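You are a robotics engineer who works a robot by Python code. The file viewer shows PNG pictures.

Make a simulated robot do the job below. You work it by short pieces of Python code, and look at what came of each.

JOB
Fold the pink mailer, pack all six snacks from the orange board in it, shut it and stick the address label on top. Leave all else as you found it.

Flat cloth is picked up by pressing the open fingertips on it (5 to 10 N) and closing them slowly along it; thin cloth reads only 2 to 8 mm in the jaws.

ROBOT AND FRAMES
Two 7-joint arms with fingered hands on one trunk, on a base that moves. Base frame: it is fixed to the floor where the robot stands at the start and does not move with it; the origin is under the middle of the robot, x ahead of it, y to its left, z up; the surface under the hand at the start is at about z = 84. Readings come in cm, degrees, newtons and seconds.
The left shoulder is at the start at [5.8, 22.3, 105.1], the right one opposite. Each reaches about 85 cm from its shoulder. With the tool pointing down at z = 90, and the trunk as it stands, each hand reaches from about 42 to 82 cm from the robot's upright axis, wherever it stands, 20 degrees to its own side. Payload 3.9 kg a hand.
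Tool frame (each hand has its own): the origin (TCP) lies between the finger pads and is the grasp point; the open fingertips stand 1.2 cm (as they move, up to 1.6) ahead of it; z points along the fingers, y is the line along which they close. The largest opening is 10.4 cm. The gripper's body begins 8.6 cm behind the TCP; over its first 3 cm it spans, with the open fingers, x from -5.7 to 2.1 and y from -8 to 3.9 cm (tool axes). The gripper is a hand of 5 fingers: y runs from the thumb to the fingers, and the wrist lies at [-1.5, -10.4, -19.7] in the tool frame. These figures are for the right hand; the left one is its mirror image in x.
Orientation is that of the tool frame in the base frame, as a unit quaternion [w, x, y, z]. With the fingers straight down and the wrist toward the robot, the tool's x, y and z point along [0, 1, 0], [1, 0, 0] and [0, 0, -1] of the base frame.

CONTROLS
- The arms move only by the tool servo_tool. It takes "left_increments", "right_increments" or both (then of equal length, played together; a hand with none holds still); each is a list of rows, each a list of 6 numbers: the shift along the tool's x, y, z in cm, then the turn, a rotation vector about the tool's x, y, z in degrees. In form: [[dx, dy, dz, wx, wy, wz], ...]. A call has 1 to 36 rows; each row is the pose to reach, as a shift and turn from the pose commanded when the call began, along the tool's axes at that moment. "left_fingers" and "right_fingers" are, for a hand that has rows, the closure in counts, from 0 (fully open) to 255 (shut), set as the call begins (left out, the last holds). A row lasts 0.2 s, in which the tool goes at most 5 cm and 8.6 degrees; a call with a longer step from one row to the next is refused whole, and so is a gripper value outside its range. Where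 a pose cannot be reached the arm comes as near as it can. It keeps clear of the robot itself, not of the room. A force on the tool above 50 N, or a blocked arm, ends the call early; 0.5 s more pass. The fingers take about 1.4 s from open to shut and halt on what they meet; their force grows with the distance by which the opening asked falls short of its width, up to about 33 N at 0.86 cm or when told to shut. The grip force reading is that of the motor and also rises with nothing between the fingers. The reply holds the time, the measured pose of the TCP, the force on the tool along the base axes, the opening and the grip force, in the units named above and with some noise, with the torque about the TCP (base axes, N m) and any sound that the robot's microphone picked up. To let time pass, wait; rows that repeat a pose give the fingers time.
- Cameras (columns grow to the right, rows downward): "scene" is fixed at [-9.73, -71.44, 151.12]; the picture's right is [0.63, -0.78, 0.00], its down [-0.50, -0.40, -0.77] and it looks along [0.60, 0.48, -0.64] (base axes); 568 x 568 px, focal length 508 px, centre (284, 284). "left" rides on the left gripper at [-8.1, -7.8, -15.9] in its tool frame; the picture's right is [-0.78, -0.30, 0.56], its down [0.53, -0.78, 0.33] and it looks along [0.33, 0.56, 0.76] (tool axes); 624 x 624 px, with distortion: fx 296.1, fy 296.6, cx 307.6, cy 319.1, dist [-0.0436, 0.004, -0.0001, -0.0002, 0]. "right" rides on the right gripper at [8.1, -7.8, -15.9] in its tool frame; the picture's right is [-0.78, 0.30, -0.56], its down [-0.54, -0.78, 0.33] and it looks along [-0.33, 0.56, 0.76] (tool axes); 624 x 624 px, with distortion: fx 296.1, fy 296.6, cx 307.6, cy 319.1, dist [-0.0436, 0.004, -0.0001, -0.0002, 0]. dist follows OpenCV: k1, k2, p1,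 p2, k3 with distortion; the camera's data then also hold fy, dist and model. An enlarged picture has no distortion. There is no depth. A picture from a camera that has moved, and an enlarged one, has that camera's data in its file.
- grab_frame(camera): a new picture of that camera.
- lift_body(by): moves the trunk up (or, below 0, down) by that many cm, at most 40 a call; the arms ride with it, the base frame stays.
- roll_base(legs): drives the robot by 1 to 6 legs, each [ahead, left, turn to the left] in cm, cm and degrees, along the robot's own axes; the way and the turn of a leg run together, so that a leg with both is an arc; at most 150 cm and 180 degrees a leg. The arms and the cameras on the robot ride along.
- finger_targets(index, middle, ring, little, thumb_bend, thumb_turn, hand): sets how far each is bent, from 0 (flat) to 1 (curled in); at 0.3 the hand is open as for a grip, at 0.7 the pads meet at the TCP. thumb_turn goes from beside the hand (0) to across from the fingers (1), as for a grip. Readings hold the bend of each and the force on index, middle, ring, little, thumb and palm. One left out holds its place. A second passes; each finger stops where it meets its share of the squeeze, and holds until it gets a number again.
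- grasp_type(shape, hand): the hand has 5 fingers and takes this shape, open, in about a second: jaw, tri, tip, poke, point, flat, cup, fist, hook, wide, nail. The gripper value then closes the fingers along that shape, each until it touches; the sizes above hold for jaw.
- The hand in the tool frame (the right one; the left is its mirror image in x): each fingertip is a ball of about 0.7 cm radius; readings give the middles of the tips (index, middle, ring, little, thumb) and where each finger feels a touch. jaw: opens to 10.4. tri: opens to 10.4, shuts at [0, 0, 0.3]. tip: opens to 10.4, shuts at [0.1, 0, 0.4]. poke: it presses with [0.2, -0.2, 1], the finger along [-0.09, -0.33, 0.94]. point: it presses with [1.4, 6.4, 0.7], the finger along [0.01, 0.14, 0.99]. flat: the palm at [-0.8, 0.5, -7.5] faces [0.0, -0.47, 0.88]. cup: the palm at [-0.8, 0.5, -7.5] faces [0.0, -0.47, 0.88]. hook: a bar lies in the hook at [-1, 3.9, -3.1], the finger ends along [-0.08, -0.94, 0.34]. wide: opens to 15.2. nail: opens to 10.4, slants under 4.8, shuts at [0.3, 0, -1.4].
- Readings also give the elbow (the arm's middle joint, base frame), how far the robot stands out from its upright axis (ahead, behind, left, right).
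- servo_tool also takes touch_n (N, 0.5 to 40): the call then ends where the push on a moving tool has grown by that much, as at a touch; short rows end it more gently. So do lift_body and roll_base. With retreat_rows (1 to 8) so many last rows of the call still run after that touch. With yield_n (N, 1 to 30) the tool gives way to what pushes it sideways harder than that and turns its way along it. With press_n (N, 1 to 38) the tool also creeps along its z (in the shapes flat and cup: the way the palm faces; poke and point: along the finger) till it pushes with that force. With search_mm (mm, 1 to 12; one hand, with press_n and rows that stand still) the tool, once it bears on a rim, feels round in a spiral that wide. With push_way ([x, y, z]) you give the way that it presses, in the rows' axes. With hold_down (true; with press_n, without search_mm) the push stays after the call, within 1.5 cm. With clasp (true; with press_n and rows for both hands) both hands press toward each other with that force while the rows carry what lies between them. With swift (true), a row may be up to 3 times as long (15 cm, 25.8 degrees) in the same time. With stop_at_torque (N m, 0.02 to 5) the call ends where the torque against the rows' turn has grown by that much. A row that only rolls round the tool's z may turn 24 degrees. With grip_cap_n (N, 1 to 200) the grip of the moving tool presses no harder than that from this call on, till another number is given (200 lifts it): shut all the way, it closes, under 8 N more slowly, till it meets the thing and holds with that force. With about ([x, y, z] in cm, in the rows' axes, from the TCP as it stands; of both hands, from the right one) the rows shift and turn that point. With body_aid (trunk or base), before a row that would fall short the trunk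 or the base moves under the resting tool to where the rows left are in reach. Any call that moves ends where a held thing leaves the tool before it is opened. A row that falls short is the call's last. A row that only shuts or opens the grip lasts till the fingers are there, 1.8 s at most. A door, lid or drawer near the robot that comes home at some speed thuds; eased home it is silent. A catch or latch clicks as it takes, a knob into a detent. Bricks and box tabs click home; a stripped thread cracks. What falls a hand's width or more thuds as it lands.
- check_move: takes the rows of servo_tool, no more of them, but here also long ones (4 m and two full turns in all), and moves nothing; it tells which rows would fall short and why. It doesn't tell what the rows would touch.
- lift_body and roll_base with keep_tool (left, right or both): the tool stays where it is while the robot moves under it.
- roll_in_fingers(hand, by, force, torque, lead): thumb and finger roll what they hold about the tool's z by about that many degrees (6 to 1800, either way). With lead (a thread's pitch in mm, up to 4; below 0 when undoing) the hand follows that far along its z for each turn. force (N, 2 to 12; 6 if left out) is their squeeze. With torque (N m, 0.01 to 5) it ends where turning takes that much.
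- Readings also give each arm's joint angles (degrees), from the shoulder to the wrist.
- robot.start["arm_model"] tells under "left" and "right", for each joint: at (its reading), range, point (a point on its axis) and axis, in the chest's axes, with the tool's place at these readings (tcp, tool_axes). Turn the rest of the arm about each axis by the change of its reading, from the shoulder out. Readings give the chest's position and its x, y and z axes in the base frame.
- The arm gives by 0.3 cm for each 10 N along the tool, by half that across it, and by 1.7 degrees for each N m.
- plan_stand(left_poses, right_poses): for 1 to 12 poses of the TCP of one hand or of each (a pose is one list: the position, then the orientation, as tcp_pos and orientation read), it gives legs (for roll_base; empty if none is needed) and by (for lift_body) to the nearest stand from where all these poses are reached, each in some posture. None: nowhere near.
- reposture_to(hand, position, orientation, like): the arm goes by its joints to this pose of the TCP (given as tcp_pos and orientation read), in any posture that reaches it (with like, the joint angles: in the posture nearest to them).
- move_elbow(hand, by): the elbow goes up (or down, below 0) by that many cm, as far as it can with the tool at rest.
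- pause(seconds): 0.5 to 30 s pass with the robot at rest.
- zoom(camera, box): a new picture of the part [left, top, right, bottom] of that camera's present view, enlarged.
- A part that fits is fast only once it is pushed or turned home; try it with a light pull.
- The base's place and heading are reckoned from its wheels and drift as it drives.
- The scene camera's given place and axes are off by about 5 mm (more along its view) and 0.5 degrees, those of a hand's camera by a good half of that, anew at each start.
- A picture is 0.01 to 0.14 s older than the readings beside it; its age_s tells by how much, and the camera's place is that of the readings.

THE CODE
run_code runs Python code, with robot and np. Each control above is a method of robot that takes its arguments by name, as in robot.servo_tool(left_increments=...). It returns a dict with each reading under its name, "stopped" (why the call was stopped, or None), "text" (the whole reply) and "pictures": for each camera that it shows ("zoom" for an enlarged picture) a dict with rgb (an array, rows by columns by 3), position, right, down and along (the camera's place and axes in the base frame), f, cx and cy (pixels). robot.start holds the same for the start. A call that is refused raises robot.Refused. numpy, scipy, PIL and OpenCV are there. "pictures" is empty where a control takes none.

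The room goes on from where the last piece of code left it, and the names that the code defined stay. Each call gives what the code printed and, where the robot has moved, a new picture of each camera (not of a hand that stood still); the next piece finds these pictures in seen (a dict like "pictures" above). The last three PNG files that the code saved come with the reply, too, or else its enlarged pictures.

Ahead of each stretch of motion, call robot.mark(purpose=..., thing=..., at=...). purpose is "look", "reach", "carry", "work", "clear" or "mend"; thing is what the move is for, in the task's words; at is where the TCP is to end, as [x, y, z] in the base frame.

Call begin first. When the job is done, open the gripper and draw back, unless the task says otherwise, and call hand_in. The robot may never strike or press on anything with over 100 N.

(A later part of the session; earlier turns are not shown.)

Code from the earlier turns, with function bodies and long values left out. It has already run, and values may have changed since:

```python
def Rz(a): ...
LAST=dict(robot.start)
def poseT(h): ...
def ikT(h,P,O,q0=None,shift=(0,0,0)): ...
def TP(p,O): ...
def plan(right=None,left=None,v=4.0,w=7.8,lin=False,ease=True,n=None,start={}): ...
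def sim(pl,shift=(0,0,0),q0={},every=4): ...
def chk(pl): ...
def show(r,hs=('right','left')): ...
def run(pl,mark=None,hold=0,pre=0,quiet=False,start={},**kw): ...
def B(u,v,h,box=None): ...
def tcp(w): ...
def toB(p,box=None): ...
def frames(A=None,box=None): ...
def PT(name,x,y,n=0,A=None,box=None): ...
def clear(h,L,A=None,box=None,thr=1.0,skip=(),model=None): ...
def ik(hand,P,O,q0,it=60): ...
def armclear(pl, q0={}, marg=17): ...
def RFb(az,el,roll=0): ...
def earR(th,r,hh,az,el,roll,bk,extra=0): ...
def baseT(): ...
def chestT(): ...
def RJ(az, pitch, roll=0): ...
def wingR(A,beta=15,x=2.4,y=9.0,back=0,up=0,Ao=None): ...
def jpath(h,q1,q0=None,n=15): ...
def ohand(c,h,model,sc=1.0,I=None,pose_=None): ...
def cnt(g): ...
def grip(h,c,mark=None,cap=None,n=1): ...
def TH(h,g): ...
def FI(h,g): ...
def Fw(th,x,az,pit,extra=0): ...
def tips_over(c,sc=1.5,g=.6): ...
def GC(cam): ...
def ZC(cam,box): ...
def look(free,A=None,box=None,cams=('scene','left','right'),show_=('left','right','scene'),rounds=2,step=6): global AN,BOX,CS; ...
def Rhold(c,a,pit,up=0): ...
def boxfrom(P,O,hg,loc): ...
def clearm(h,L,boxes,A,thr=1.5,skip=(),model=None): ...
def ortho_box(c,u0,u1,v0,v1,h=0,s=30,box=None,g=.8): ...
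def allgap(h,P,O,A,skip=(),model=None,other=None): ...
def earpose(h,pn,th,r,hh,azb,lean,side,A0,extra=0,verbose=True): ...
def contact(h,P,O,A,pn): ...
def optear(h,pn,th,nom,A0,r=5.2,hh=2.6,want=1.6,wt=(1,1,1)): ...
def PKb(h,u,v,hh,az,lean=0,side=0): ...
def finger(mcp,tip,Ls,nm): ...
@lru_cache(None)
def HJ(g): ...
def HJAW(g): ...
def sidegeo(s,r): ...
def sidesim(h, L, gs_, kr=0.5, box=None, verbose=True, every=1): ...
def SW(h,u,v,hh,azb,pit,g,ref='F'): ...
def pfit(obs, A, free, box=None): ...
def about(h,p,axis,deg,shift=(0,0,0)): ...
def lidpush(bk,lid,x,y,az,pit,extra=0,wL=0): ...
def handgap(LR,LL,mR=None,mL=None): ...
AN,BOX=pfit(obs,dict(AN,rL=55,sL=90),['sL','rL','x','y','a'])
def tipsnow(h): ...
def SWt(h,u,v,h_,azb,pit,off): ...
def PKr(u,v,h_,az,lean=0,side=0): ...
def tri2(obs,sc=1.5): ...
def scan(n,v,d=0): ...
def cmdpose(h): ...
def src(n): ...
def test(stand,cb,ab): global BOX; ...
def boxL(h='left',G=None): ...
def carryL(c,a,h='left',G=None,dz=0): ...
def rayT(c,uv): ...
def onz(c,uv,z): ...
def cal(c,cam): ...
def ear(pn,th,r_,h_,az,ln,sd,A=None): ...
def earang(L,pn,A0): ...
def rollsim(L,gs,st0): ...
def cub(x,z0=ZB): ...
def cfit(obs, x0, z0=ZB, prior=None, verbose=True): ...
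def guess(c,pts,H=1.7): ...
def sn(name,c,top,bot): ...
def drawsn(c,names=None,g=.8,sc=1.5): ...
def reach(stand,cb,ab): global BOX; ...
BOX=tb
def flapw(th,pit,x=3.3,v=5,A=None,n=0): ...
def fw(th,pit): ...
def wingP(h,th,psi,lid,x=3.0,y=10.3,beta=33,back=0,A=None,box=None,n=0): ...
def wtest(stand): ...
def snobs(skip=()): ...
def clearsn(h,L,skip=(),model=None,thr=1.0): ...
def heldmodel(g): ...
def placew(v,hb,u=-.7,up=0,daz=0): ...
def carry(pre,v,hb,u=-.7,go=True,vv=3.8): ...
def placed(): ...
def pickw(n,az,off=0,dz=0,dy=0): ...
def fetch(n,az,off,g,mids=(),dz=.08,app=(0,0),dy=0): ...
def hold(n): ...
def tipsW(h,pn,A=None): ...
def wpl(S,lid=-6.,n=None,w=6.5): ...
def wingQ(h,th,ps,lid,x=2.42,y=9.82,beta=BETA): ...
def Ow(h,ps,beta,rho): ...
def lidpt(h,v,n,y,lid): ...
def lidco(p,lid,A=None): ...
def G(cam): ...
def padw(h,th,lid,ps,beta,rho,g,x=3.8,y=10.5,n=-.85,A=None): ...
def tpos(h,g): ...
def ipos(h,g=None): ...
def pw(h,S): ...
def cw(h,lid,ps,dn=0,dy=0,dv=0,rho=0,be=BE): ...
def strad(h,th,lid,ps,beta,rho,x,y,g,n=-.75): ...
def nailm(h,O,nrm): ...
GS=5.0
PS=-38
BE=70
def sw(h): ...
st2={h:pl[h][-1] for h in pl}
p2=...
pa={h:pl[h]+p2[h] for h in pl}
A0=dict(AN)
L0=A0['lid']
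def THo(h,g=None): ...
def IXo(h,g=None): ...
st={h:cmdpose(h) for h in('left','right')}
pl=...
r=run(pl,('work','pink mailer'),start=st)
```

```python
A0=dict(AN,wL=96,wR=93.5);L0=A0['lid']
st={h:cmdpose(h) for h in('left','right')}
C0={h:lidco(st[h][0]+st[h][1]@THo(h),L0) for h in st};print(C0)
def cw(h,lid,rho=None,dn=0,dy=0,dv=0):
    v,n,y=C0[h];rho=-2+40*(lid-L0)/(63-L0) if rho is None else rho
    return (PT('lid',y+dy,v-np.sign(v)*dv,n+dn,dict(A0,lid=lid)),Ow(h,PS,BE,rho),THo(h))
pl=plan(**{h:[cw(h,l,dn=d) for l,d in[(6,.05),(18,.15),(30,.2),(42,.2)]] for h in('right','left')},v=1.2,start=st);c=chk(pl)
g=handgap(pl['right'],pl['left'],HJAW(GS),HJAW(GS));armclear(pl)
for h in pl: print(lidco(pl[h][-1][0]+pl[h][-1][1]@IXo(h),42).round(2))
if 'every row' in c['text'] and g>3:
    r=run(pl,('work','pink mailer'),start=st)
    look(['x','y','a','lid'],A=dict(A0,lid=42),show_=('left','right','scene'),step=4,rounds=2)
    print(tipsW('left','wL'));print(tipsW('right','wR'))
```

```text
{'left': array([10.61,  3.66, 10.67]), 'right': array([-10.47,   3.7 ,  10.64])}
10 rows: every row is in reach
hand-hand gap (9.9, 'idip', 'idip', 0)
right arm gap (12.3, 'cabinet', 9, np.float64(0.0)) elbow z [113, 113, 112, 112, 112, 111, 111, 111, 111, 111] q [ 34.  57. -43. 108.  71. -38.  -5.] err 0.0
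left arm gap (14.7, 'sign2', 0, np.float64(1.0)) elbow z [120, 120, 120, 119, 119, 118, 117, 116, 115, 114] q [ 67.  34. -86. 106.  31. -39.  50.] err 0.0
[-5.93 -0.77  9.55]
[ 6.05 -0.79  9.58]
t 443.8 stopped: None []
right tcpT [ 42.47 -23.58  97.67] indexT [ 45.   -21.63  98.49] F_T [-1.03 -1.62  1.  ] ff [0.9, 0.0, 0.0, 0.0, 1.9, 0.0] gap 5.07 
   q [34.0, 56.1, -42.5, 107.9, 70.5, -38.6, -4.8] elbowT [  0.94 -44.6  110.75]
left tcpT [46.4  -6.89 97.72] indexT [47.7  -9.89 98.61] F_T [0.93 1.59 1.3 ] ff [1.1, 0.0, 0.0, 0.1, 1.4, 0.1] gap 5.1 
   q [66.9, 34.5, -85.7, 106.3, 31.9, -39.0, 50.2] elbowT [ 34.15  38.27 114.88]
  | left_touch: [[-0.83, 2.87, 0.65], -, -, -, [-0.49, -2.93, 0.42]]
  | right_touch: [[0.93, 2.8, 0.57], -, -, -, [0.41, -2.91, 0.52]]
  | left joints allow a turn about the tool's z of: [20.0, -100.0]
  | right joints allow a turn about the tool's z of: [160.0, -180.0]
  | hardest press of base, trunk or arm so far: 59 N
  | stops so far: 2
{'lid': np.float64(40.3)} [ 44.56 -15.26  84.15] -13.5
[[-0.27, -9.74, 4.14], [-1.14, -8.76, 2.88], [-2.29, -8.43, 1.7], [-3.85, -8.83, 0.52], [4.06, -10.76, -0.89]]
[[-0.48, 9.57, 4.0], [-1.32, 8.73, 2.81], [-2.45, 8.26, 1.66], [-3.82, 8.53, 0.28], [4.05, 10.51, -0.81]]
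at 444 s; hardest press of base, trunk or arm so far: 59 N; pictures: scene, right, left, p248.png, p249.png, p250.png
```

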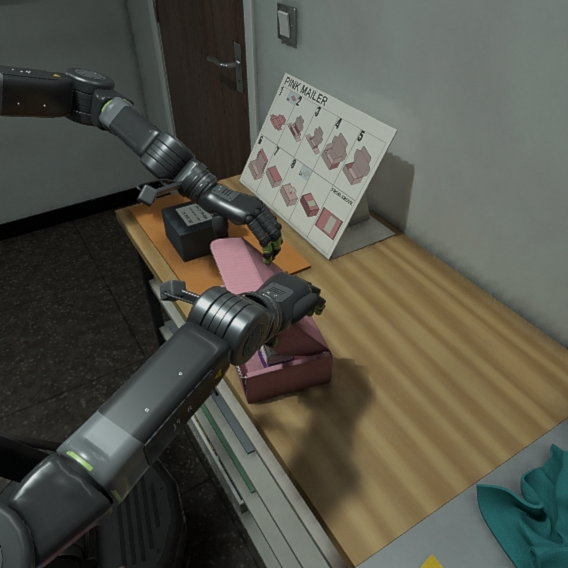

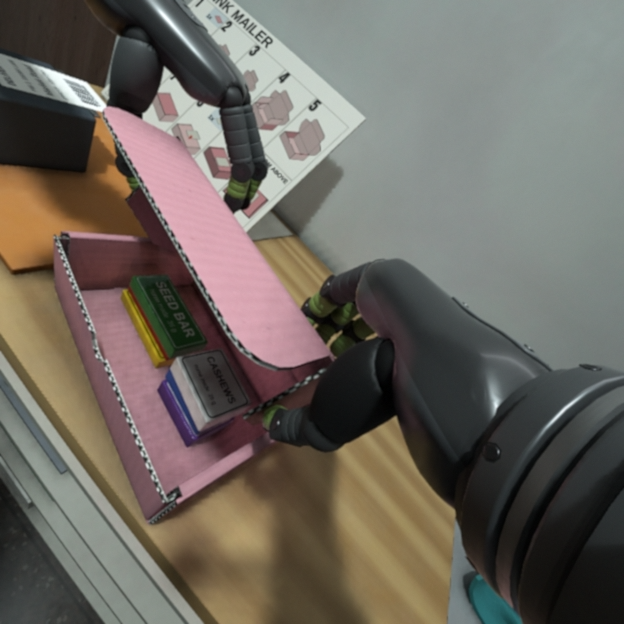

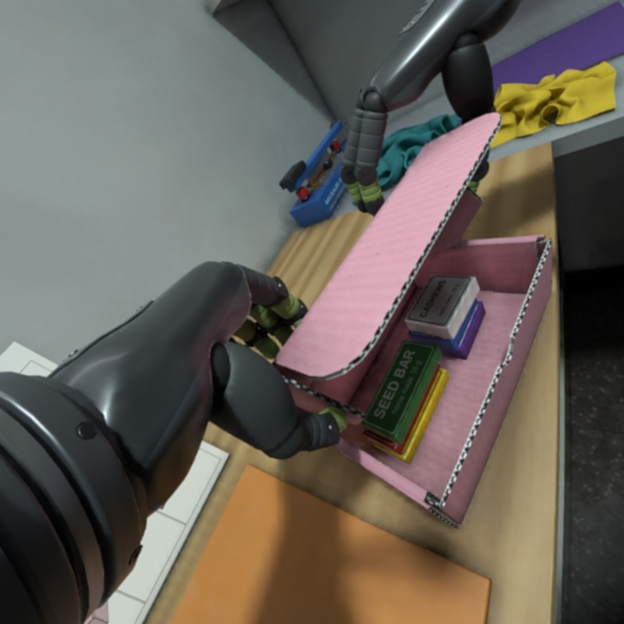

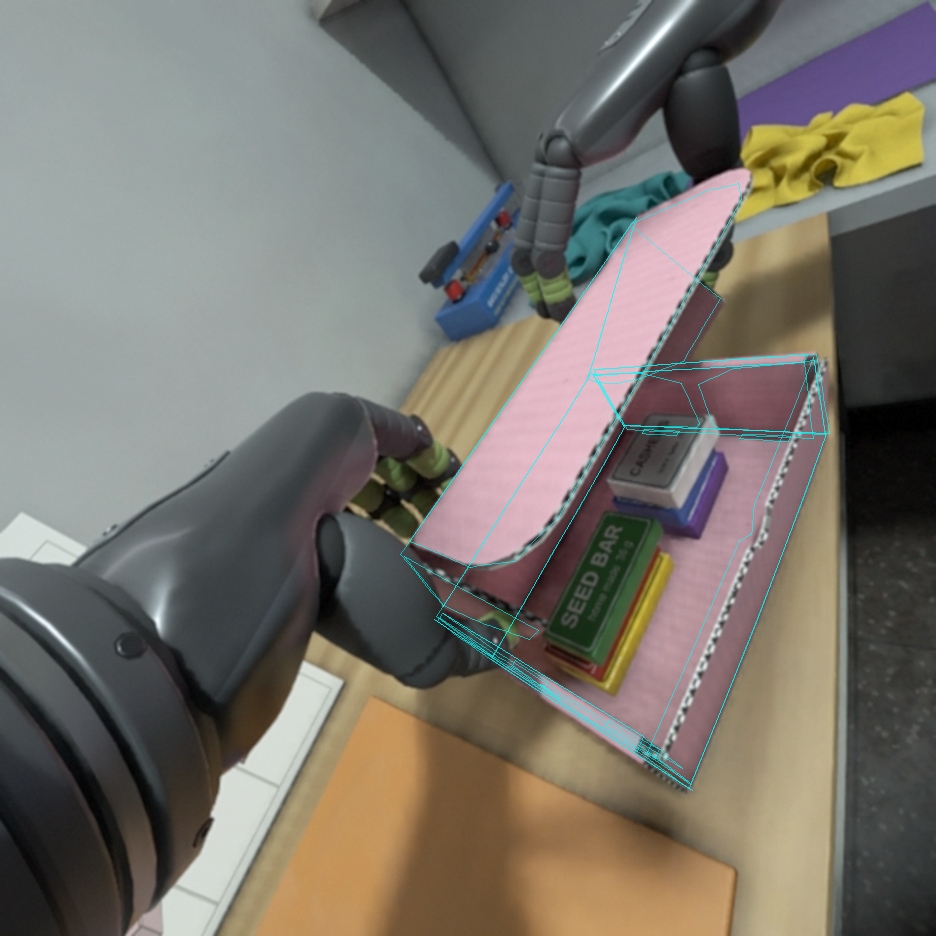

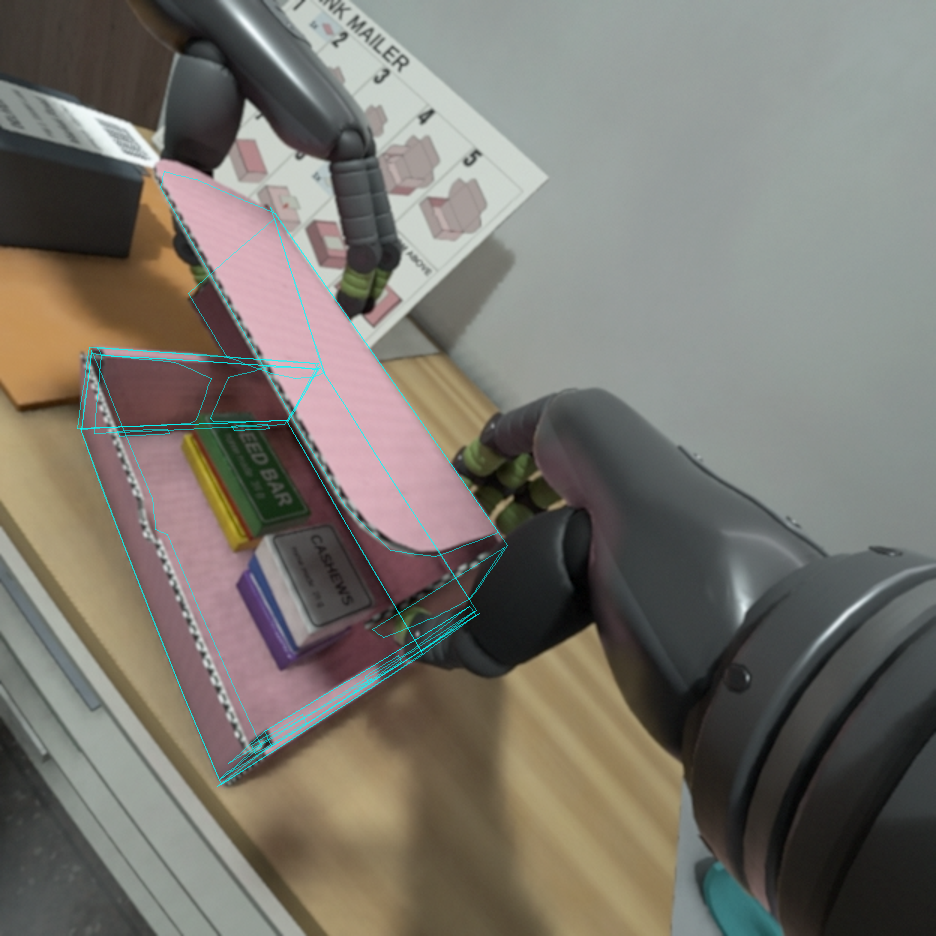

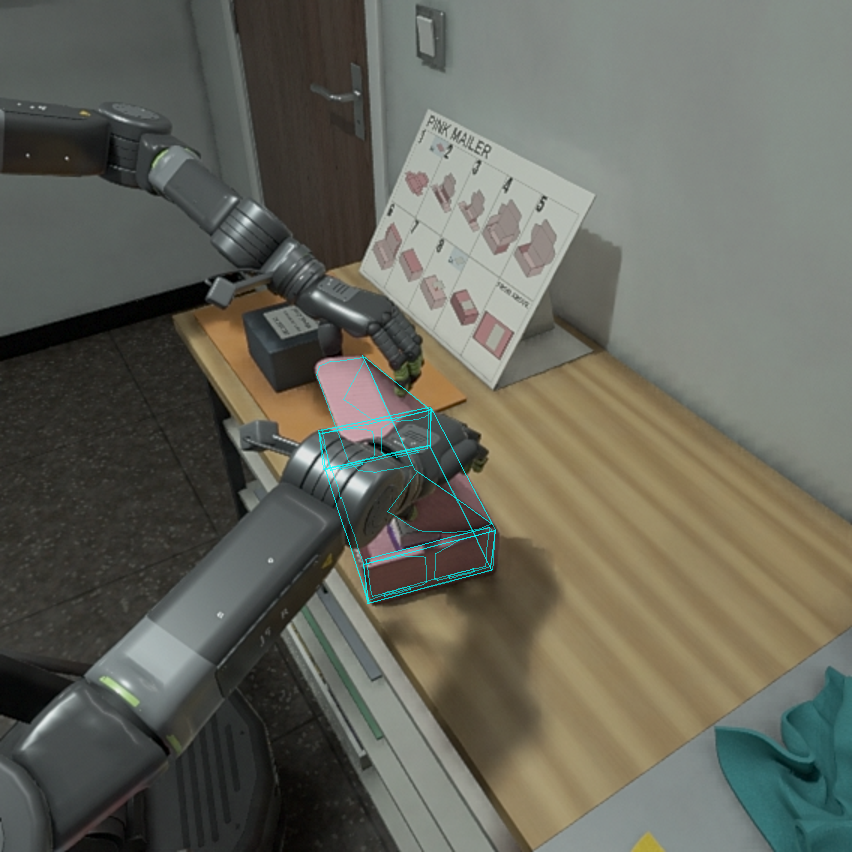

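```python
st={h:cmdpose(h) for h in('left','right')}
pl=plan(**{h:[cw(h,l,dn=.1,dy=dy) for l,dy in[(53,.05),(64,.1)]] for h in('right','left')},v=1.2,start=st);c=chk(pl)
g=handgap(pl['right'],pl['left'],HJAW(GS),HJAW(GS));armclear(pl)
for h in pl: print(lidco(pl[h][-1][0]+pl[h][-1][1]@IXo(h),64).round(2));clear(h,pl[h][-1:],dict(A0,lid=63),BOX,1.0,model=HJAW(GS))
if 'every row' in c['text'] and g>3:
    r=run(pl,('work','pink mailer'),start=st)
    look(['x','y','a','lid','flap'],A=dict(A0,lid=62,F=86),show_=('left','right','scene'),step=4,rounds=2)
    print(tipsW('left','wL'));print(tipsW('right','wR'))
```

```text
5 rows: every row is in reach
hand-hand gap (9.9, 'idip', 'idip', 0)
right arm gap (9.0, 'cabinet', 4, np.float64(0.0)) elbow z [110, 110, 109, 109, 109] q [ 20.  58. -40. 112.  55. -20.  -5.] err 0.0
left arm gap (10.4, 'disp', 4, np.float64(0.8)) elbow z [113, 112, 110, 109, 108] q [ 51.  35. -81. 110.   2. -38.  56.] err 0.0
[-5.93 -0.64  8.93]
right clear<1: {'itip/lid': (-0.3, 0), 'ttip/wR': (-0.3, 0), 'td/wR': (0.1, 0), 'mtip/lid': (0.3, 0), 'tip2/wR': (0.6, 0), 'ttip/rR': (0.8, 0), 'ttip/sR': (0.9, 0)}
[ 6.05 -0.66  8.97]
left clear<1: {'itip/lid': (-0.3, 0), 'ttip/wL': (0.0, 0), 'mtip/lid': (0.3, 0), 'td/wL': (0.4, 0), 'ttip/rL': (0.8, 0), 'tip2/wL': (0.8, 0), 'ttip/sL': (0.9, 0)}
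t 445.3 stopped: None []
right tcpT [ 40.59 -22.96  94.11] indexT [ 42.88 -20.95  95.36] F_T [-1.21 -2.32  2.1 ] ff [3.0, 0.0, 0.1, 0.0, 2.0, 0.1] gap 5.04 
   q [19.6, 57.6, -40.2, 111.9, 54.3, -20.3, -4.4] elbowT [ -3.71 -44.11 108.99]
left tcpT [44.55 -6.45 94.23] indexT [45.67 -9.39 95.49] F_T [1.47 1.25 2.3 ] ff [3.0, 0.0, 0.1, 0.0, 1.8, 0.1] gap 5.08 
   q [51.0, 35.5, -80.5, 110.4, 2.0, -38.2, 55.2] elbowT [ 30.29  39.1  108.91]
  | left_touch: [[-0.89, 2.87, 0.63], -, -, -, [-0.39, -2.9, 0.48]]
  | right_touch: [[0.86, 2.83, 0.73], -, -, -, [0.36, -2.9, 0.4]]
  | left joints allow a turn about the tool's z of: [310.0, -110.0]
  | right joints allow a turn about the tool's z of: [90.0, -10.0]
  | hardest press of base, trunk or arm so far: 59 N
  | stops so far: 2
{'lid': np.float64(63.3), 'flap': np.float64(44.4)} [ 44.61 -15.17  84.15] -13.5
[[-0.25, -9.07, 4.24], [-0.94, -8.06, 3.0], [-2.03, -7.56, 1.82], [-3.64, -7.71, 0.66], [3.75, -10.84, -0.72]]
[[-0.33, 9.01, 4.05], [-1.02, 8.06, 2.86], [-2.06, 7.41, 1.7], [-3.46, 7.46, 0.33], [3.89, 10.7, -0.74]]
at 445 s; hardest press of base, trunk or arm so far: 59 N; pictures: scene, right, left, p251.png, p252.png, p253.png
```

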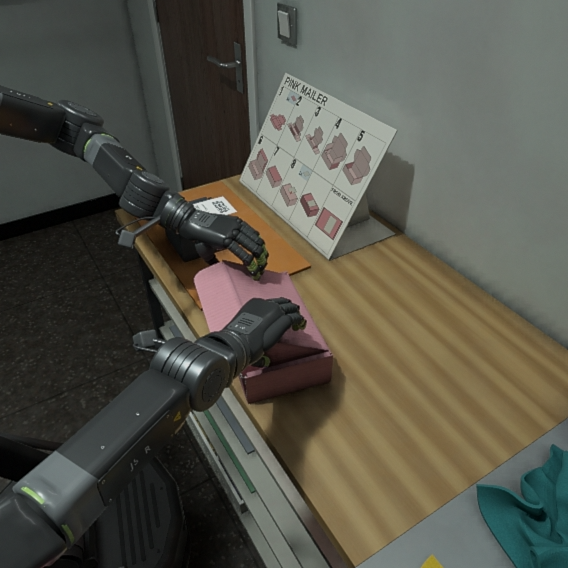

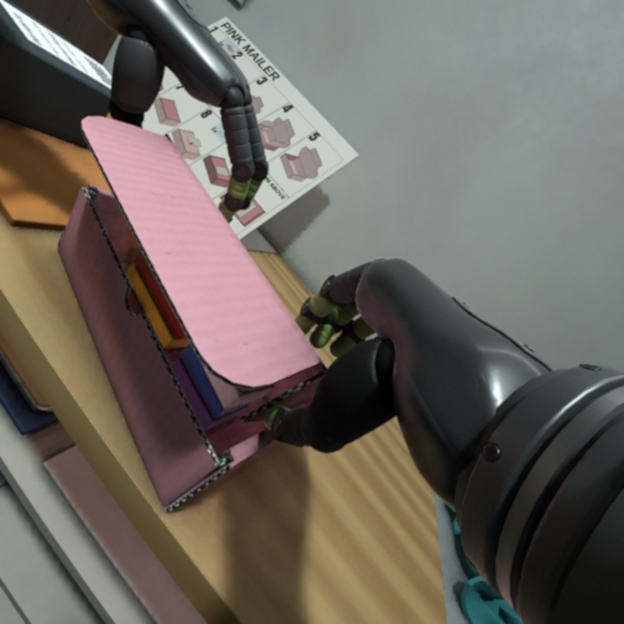

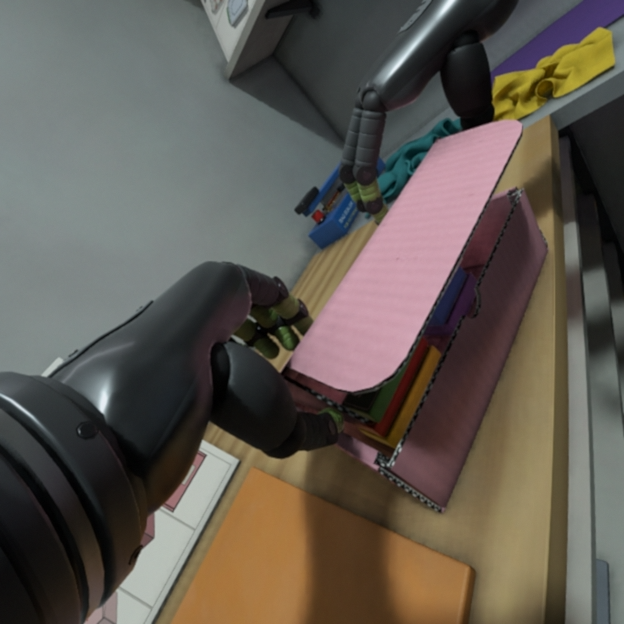

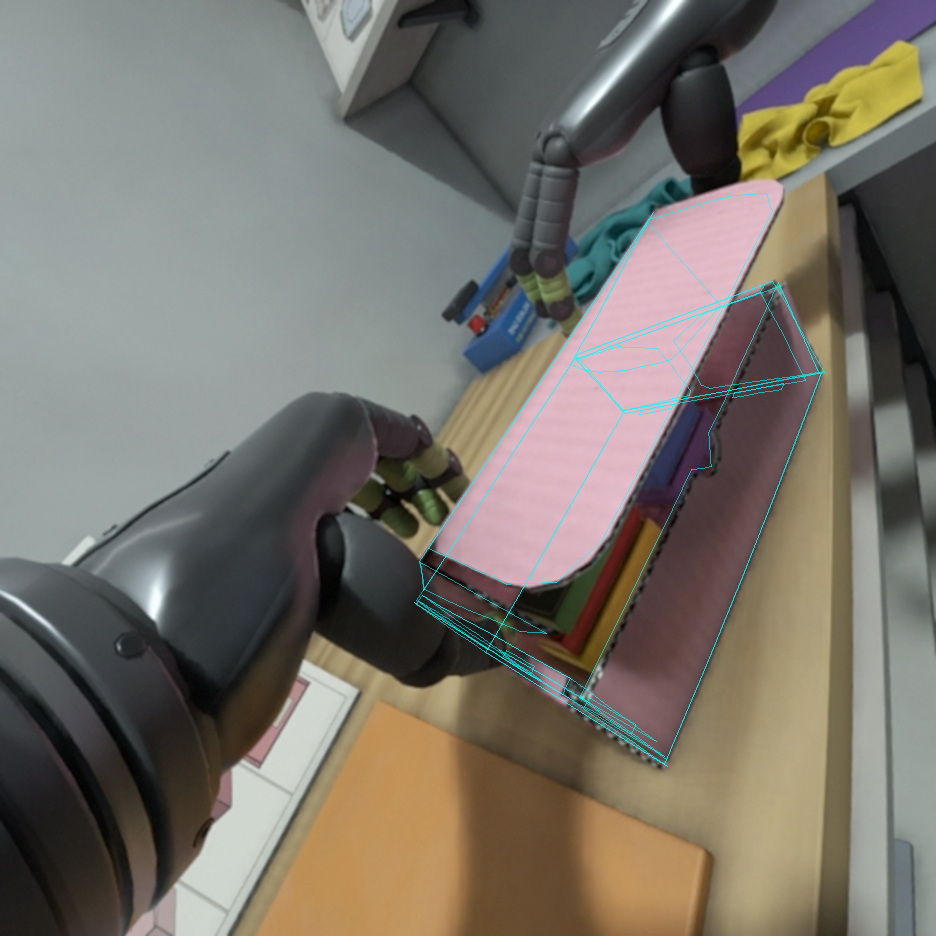

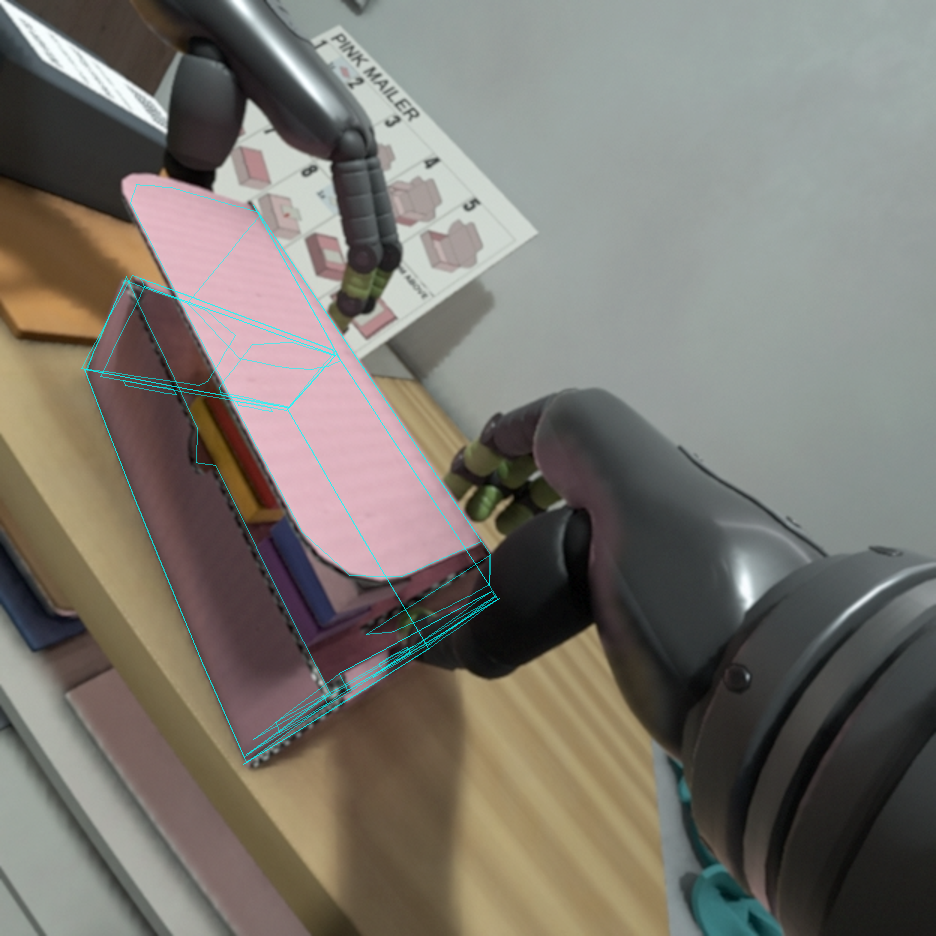

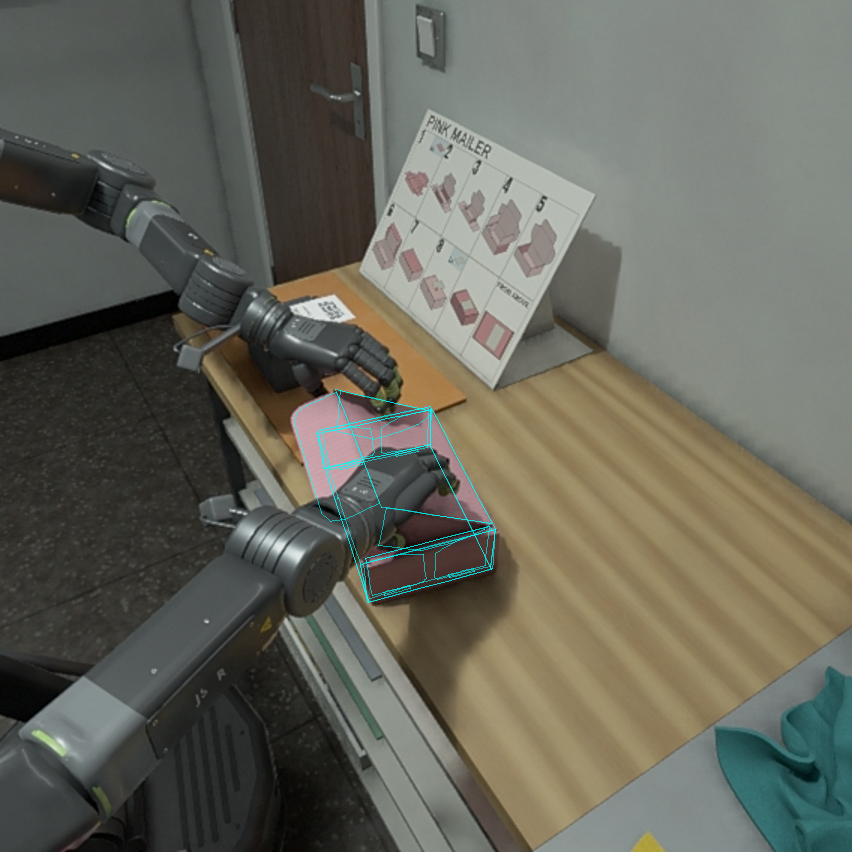

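```python
A1=dict(AN,lid=62.3,flap=46,wL=89,wR=89,F=86);A0=dict(A1)
for h in('left','right'): P,O=poseT(h);print(h,lidco(P+O@np.array(LAST[h+'_fingertips'][0]),62.3).round(2),toB(P+O@np.array(LAST[h+'_fingertips'][0])).round(2))
SHF=3.0
def bshift(d): return {'c':BOX['c']+Rz(BOX['a'])@np.array([d,0,0]),'a':BOX['a']}
B2=bshift(SHF)
def Oab(h,az,rho,lean=0):
    return Ow(h,-az,90-lean,rho)
for az,rho,lean,v in[(60,0,0,2),(60,0,10,2),(70,0,10,2),(70,10,10,2),(80,10,15,2),(50,0,10,3),(70,5,15,3)]:
    O=Oab('left',az,rho,lean);w=(B(7.1+SHF+1.0,v,5.0),O,THo('left'));P,O=tcp(w)
    q,e,el,wr=ikT('left',P,O,None);g=allgap('left',P,O,A1,model=HJAW(GS))
    BOX0=BOX;BOX=B2;g=allgap('left',P,O,A1,model=HJAW(GS));g2=allgap('left',P,O,A1,model=[x for x in HJAW(GS) if x[0]=='ttip']);ix=toB(P+O@IXo('left'));BOX=BOX0
    print(az,rho,lean,q.round(0),'e%.1f'%e,el.round(0),wr.round(0),'%.2f %s %.2f'%(g+(g2[0],)),ix.round(1))
```

```text
left [ 5.86 -0.54  9.08] [-0.32  5.86 11.34]
right [-6.03 -0.43  9.02] [-0.33 -6.03 11.21]
60 0 0 [ 73. -22. -88.   3. 112. -47. -54.] e0.8 [ 30.   7. 117.] [ 53. -10. 109.] -0.46 td/Bk -0.03 [10.8 -4.   4.9]
60 0 10 [ 72. -11. -88.  18. 114. -49. -43.] e3.1 [ 33.  13. 116.] [ 55.  -6. 108.] -0.29 td/Bk -0.02 [10.8 -4.   5. ]
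70 0 10 [ 72. -11. -89.  18. 119. -53. -54.] e4.2 [ 33.  13. 116.] [ 55.  -6. 108.] -0.24 td/Bk -0.03 [ 9.7 -4.4  5. ]
70 10 10 [ 72. -12. -88.  18. 114. -47. -57.] e1.5 [ 33.  12. 116.] [ 55.  -7. 108.] -0.43 td/Bk -0.04 [ 9.7 -4.4  5.3]
80 10 15 [  76.  -19. -146.    3.    2.   59.  107.] e3.6 [ 31.   9. 117.] [ 56.  -6. 110.] -0.28 td/Bk -0.05 [ 8.6 -4.6  5.1]
50 0 10 [ 72. -18. -84.   3. 111. -48. -42.] e1.6 [ 31.   9. 117.] [ 56.  -6. 108.] -0.34 td/Bk -0.01 [11.8 -2.5  5. ]
70 5 15 [  76.  -17. -146.    6.    3.   55.  115.] e3.2 [ 32.  10. 117.] [ 57.  -5. 109.] -0.25 td/Bk -0.03 [ 9.7 -3.4  5.2]
at 445 s; hardest press of base, trunk or arm so far: 59 N; pictures: none, as the robot has not moved
```

```python
def ixo(h,g): return np.array([.6 if h=='right' else -.6,g/2+.7,.42])
def tho(h,g): return np.array([0,-(g/2+.85),.3])
SHF=2.5;B2=bshift(SHF)
for g,az,rho,lean,v in[(9,60,0,0,3.2),(9,60,5,8,3.2),(9,55,5,8,3.8),(10,62,5,8,2.2),(10,55,8,10,2.9),(8,50,8,10,5.0)]:
    O=Oab('left',az,rho,lean);w=(B(7.1+SHF+.9,v,5.0),O,ixo('left',g));P,O=tcp(w)
    q,e,el,wr=ikT('left',P,O,None)
    BOX0=BOX;BOX=B2;m=HJAW(g);gg=allgap('left',P,O,A1,model=[x for x in m if x[0]!='itip']);g2=allgap('left',P,O,A1,model=[x for x in m if x[0]=='itip']);g3=allgap('left',P,O,A1,model=[x for x in m if x[0][0]=='t']);th=toB(P+O@tho('left',g));BOX=BOX0
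    print(g,az,rho,lean,q.round(0),'e%.1f'%e,el.round(0),wr.round(0),'%.2f %s %.2f %.2f %s'%(gg+(g2[0],)+g3),th.round(1))
# right hand on the flap
def flapA(lid,thf,x,az,g,lean=0,box=None,n=-.8,vi=-5.5):
    # thumb on the flap, forefinger on the lid top
    A=dict(A1,lid=lid,flap=thf);F=frames(A,box);o,ex,ey,nn=F['lid'];d=ixo('right',g)-tho('right',g)
    T0=PT('flap',x,0,n,A,box)
    from scipy.optimize import brentq
    f=lambda rho:(T0+Oab('right',az,rho,lean)@d-o)@nn+.55
    rho=brentq(f,-40,70);O=Oab('right',az,rho,lean);T=T0+ey*(vi-(T0+O@d-o)@ey)
    return (T,O,tho('right',g)),rho,lidco(T+O@d,lid,None)[2] if box is None else (T+O@d-o)@ex
q=None
for lid,thf,x,g,box in[(61,44,4.6,7.5,None),(61,70,4.2,7.5,B2),(61,98,3.8,7.5,B2),(72,98,3.6,7.5,B2),(61,98,3.8,6,B2),(72,98,3.6,6,B2)]:
  for az in(0,-12):
    w,rho,yi=flapA(lid,thf,x,az,g,box=box);P,O=tcp(w);q,e,el,wr=ikT('right',P,O,q)
    print(lid,thf,g,az,'rho %.0f idx y %.1f'%(rho,yi),q.round(0),'e%.1f'%e,el.round(0),wr.round(0),'thumb',toB(w[0]).round(1))
```

```text
9 60 0 0 [  81.   11. -108.   57.  108.  -33.  -23.] e0.0 [ 37.  24. 120.] [ 53.   1. 109.] 0.03 idip/lid -0.10 0.59 td/sL [ 3.2 12.6  5.1]
9 60 5 8 [  78.   12. -105.   55.  115.  -34.  -31.] e0.0 [ 37.  25. 119.] [ 54.   2. 108.] 0.09 idip/Bk -0.10 0.60 tip2/sL [ 3.3 12.6  4.6]
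9 55 5 8 [  80.   14. -108.   60.  108.  -29.  -19.] e0.0 [ 37.  26. 120.] [ 53.   3. 108.] 0.10 idip/Bk -0.11 0.73 tip2/sL [ 2.5 12.8  4.6]
10 62 5 8 [  78.   11. -104.   53.  116.  -36.  -34.] e0.0 [ 37.  24. 119.] [ 54.   2. 108.] -0.02 idip/Bk -0.10 0.50 tip2/sL [ 3.1 12.7  4.6]
10 55 8 10 [  80.   14. -109.   62.  108.  -26.  -18.] e0.0 [ 37.  26. 120.] [ 52.   3. 108.] -0.07 idip/lid -0.11 0.54 tip2/sL [ 1.9 12.7  4.2]
8 50 8 10 [  81.   16. -111.   65.  101.  -23.   -6.] e0.0 [ 38.  27. 120.] [ 52.   4. 108.] 0.19 idip/Bk -0.11 0.74 ttip/sL [ 2.4 12.7  4.2]
61 44 7.5 0 rho -10 idx y 9.1 [  35.   28.  -34.  114.   28. -103.   42.] e0.0 [ 10. -34. 103.] [ 32. -20. 118.] thumb [-9.1 -6.1 13.2]
61 44 7.5 -12 rho -9 idx y 9.2 [  36.   24.  -37.  114.   20. -110.   52.] e0.0 [ 11. -32. 103.] [ 32. -17. 118.] thumb [-9.1 -4.2 13.2]
61 70 7.5 0 rho -2 idx y 7.9 [ 34.  29. -36. 111.  23. -93.  42.] e0.0 [  9. -35. 103.] [ 32. -20. 116.] thumb [-5.7 -6.1 11.4]
61 70 7.5 -12 rho -2 idx y 8.0 [  35.   24.  -38.  111.   14. -100.   52.] e0.0 [ 11. -32. 102.] [ 33. -17. 116.] thumb [-5.7 -4.2 11.4]
61 98 7.5 0 rho -1 idx y 6.1 [ 35.  29. -37. 108.  21. -89.  41.] e0.0 [  9. -34. 103.] [ 33. -20. 114.] thumb [-4.2 -6.1 10.2]
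61 98 7.5 -12 rho -1 idx y 6.2 [ 35.  24. -39. 108.  12. -96.  52.] e0.0 [ 11. -32. 102.] [ 34. -17. 114.] thumb [-4.2 -4.2 10.2]
72 98 7.5 0 rho 9 idx y 6.0 [ 28.  32. -40. 113.  11. -79.  47.] e0.0 [  6. -35. 102.] [ 30. -19. 111.] thumb [-4.6 -6.1  7.7]
72 98 7.5 -12 rho 9 idx y 6.1 [ 27.  26. -40. 112.   2. -87.  56.] e0.0 [  7. -32. 100.] [ 30. -16. 111.] thumb [-4.6 -4.2  7.7]
61 98 6 0 rho 6 idx y 7.8 [ 31.  31. -38. 114.  15. -85.  45.] e0.0 [  7. -35. 102.] [ 30. -20. 114.] thumb [-4.2 -6.1 10.2]
61 98 6 -12 rho 6 idx y 7.9 [ 31.  26. -39. 114.   6. -93.  54.] e0.0 [  8. -33. 101.] [ 31. -17. 114.] thumb [-4.2 -4.5 10.2]
72 98 6 0 rho 15 idx y 7.7 [ 24.  34. -41. 117.   3. -74.  51.] e0.0 [  3. -36. 101.] [ 27. -19. 109.] thumb [-4.6 -6.1  7.7]
72 98 6 -12 rho 15 idx y 7.8 [ 23.  28. -41. 117.  -6. -83.  59.] e0.0 [  4. -33.  99.] [ 28. -16. 109.] thumb [-4.6 -4.5  7.7]
at 445 s; hardest press of base, trunk or arm so far: 59 N; pictures: none, as the robot has not moved
```

```python
GA=6.4;AZ=3;LE=10;VI=-2.0
st={'right':cmdpose('right')}
w0,rho,yi=flapA(61.5,41,4.3,AZ,GA,LE,vi=VI);print(rho,yi)
Pw,Ow_=tcp(w0)
def tw(u,v,h,az,rho,lean): return TP(*tcp((B(u,v,h),Oab('right',az,rho,lean),tho('right',GA))))
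print(toB(st['right'][0]+st['right'][1]@tho('right',GA)).round(1),toB(w0[0]).round(1))
W=[tw(-5.7,-12.3,10.8,32,29,19),tw(-7.9,-10.6,14.4,20,14,16),tw(-9.0,-6.2,15.0,8,1,12),TP(Pw+np.array([0,0,.55]),Ow_),TP(Pw,Ow_)]
pl=plan(right=W,v=2.2,w=7.6,start=st);c=chk(pl)
m=HJAW(GA)
clear('right',pl['right'][:-2],A1,BOX,1.0,model=m);clear('right',pl['right'][-1:],A1,BOX,1.0,model=m)
handgap(pl['right'],[poseT('left')],m,HJAW(5));armclear(pl);sim(pl,every=3)
print([lidco(P+O@ixo('right',GA),62.3).round(1).tolist() for P,O in pl['right']])
print([toB(P+O@tho('right',GA)).round(1).tolist() for P,O in pl['right']])
```

```text
-9.753522814512941 10.063048340331106
[ -4.4 -11.    7.7] [-8.9 -3.  13.3]
10 rows: every row is in reach
right clear<1: {'ttip/wR': (0.6, 0), 'itip/lid': (0.8, 0)}
right clear<1: {'mtip/lid': (-0.4, 0), 'rtip/lid': (-0.2, 0), 'itip/lid': (-0.1, 0), 'ttip/flap': (0.5, 0)}
hand-hand gap (6.3, 'itip', 'idip', 8)
right arm gap (9.8, 'cabinet', 0, np.float64(0.0)) elbow z [109, 110, 110, 110, 109, 107, 106, 106, 106, 105] q [ 40.  35. -42. 115.  41. -90.  53.] err 0.0
right 0 [ 20.  59. -39. 113.  57. -23.  -2.] err 0.0 elbow [ -4. -45. 110.] wrist [ 24. -33. 108.]
right 3 [ 23.  58. -31. 121.  52. -48.  25.] err 0.0 elbow [ -2. -45. 110.] wrist [ 24. -31. 115.]
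right 6 [ 34.  44. -37. 122.  41. -80.  48.] err 0.0 elbow [  5. -41. 107.] wrist [ 27. -24. 118.]
right 9 [ 40.  35. -42. 115.  41. -90.  53.] err 0.0 elbow [  9. -38. 106.] wrist [ 31. -21. 118.]
[[-6.5, -1.7, 9.2], [-7.5, -2.9, 10.2], [-7.7, -3.8, 11.1], [-7.5, -4.5, 11.9], [-7.0, -4.4, 11.9], [-5.9, -4.0, 11.8], [-4.4, -3.4, 11.7], [-2.9, -2.4, 11.1], [-2.0, -1.3, 10.4], [-2.0, -0.7, 10.1]]
[[-4.8, -11.6, 8.8], [-5.6, -12.3, 10.7], [-6.7, -12.0, 12.5], [-7.6, -11.2, 14.0], [-8.1, -10.0, 14.5], [-8.6, -8.2, 14.8], [-9.0, -6.1, 15.0], [-9.0, -4.2, 14.8], [-8.9, -3.1, 14.0], [-8.9, -3.0, 13.3]]
at 445 s; hardest press of base, trunk or arm so far: 59 N; pictures: scene
```

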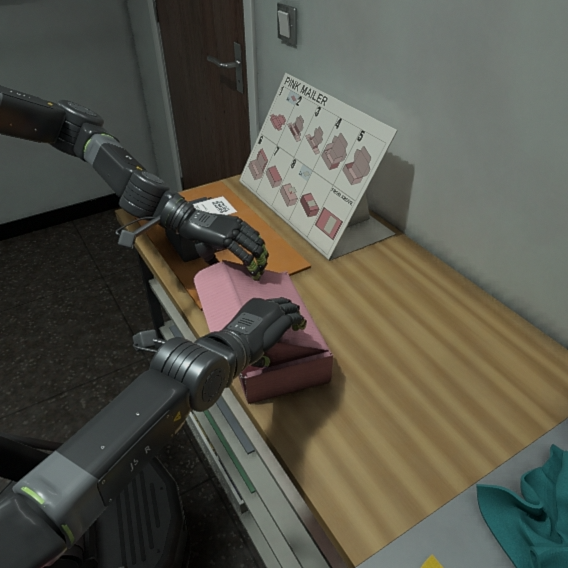

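```python
AZ=6;LE=3
w0,rho,yi=flapA(61.5,41,4.3,AZ,GA,LE,vi=VI);print(rho,yi)
Pw,Ow_=tcp(w0)
W=[tw(-5.7,-12.3,10.8,32,29,18),tw(-7.9,-10.6,14.2,21,14,12),tw(-8.9,-6.4,14.7,10,0,6),TP(Pw+np.array([0,0,.55]),Ow_),TP(Pw,Ow_)]
pl=plan(right=W,v=2.2,w=7.6,start=st);c=chk(pl)
clear('right',pl['right'][:-2],A1,BOX,1.0,model=m);clear('right',pl['right'][-1:],A1,BOX,1.0,model=m)
g=handgap(pl['right'],[poseT('left')],m,HJAW(5));armclear(pl)
if 'every row' in c['text'] and g>3:
    r=run(pl,('reach','pink mailer'),start=st,right_fingers=cnt(GA));show(r,('left',))
    look(['x','y','a','lid','flap'],A=dict(A1),show_=('left','right','scene'),step=3,rounds=2)
    print(tipsW('right','lid'),tipsW('right','flap')[4],r['right_fingertips'])
```

```text
-9.035647002881777 10.130811687147421
10 rows: every row is in reach
right clear<1: {'ttip/wR': (0.6, 0), 'itip/lid': (0.8, 0)}
right clear<1: {'itip/lid': (-0.1, 0), 'mtip/lid': (-0.1, 0), 'rtip/lid': (0.3, 0), 'ttip/flap': (0.5, 0)}
hand-hand gap (6.1, 'idip', 'idip', 9)
right arm gap (9.5, 'cabinet', 4, np.float64(0.0)) elbow z [109, 110, 110, 109, 108, 107, 106, 106, 106, 105] q [ 41.  33. -43. 115.  37. -95.  47.] err 0.0
t 447.8 stopped: None []
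right tcpT [ 39.23 -16.86  97.1 ] indexT [ 43.18 -16.67  96.09] F_T [-0.4  -0.67 -0.3 ] ff [0.1, 0.0, 0.1, 0.0, 0.0, 0.0] gap 6.27 
   q [41.3, 32.7, -43.7, 114.9, 36.6, -95.4, 47.9] elbowT [ 10.52 -36.69 105.73]
  | left_touch: [[-0.83, 2.82, 0.73], -, -, -, [-0.47, -2.78, 0.38]]
  | right joints allow a turn about the tool's z of: [120.0, -210.0]
  | hardest press of base, trunk or arm so far: 59 N
  | stops so far: 2
t 447.8 stopped: None []
left tcpT [44.63 -6.4  94.3 ] indexT [45.72 -9.23 95.48] F_T [-0.12 -0.57  2.7 ] ff [2.9, 0.0, 0.1, 0.1, 1.5, 0.0] gap 4.99 
   q [50.9, 35.5, -80.4, 110.3, 2.0, -37.9, 55.3] elbowT [ 30.29  39.35 108.56]
  | left_touch: [[-0.83, 2.82, 0.73], -, -, -, [-0.47, -2.78, 0.38]]
  | right joints allow a turn about the tool's z of: [120.0, -210.0]
  | hardest press of base, trunk or arm so far: 59 N
  | stops so far: 2
{'lid': np.float64(64.0), 'flap': np.float64(38.1)} [ 44.41 -15.05  84.15] -13.7
[[9.77, -1.87, -1.1], [9.64, -3.67, -1.13], [9.6, -5.41, -1.4], [9.67, -6.85, -2.58], [17.38, -3.39, 1.39]] [3.76, -3.39, -1.18] [[0.68, 4.0, 0.45], [-1.12, 3.95, 0.38], [-2.85, 3.89, 0.05], [-4.26, 4.06, -1.16], [0.01, -4.12, 0.29]]
at 448 s; hardest press of base, trunk or arm so far: 59 N; pictures: scene, right, p254.png, p255.png, p256.png
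```

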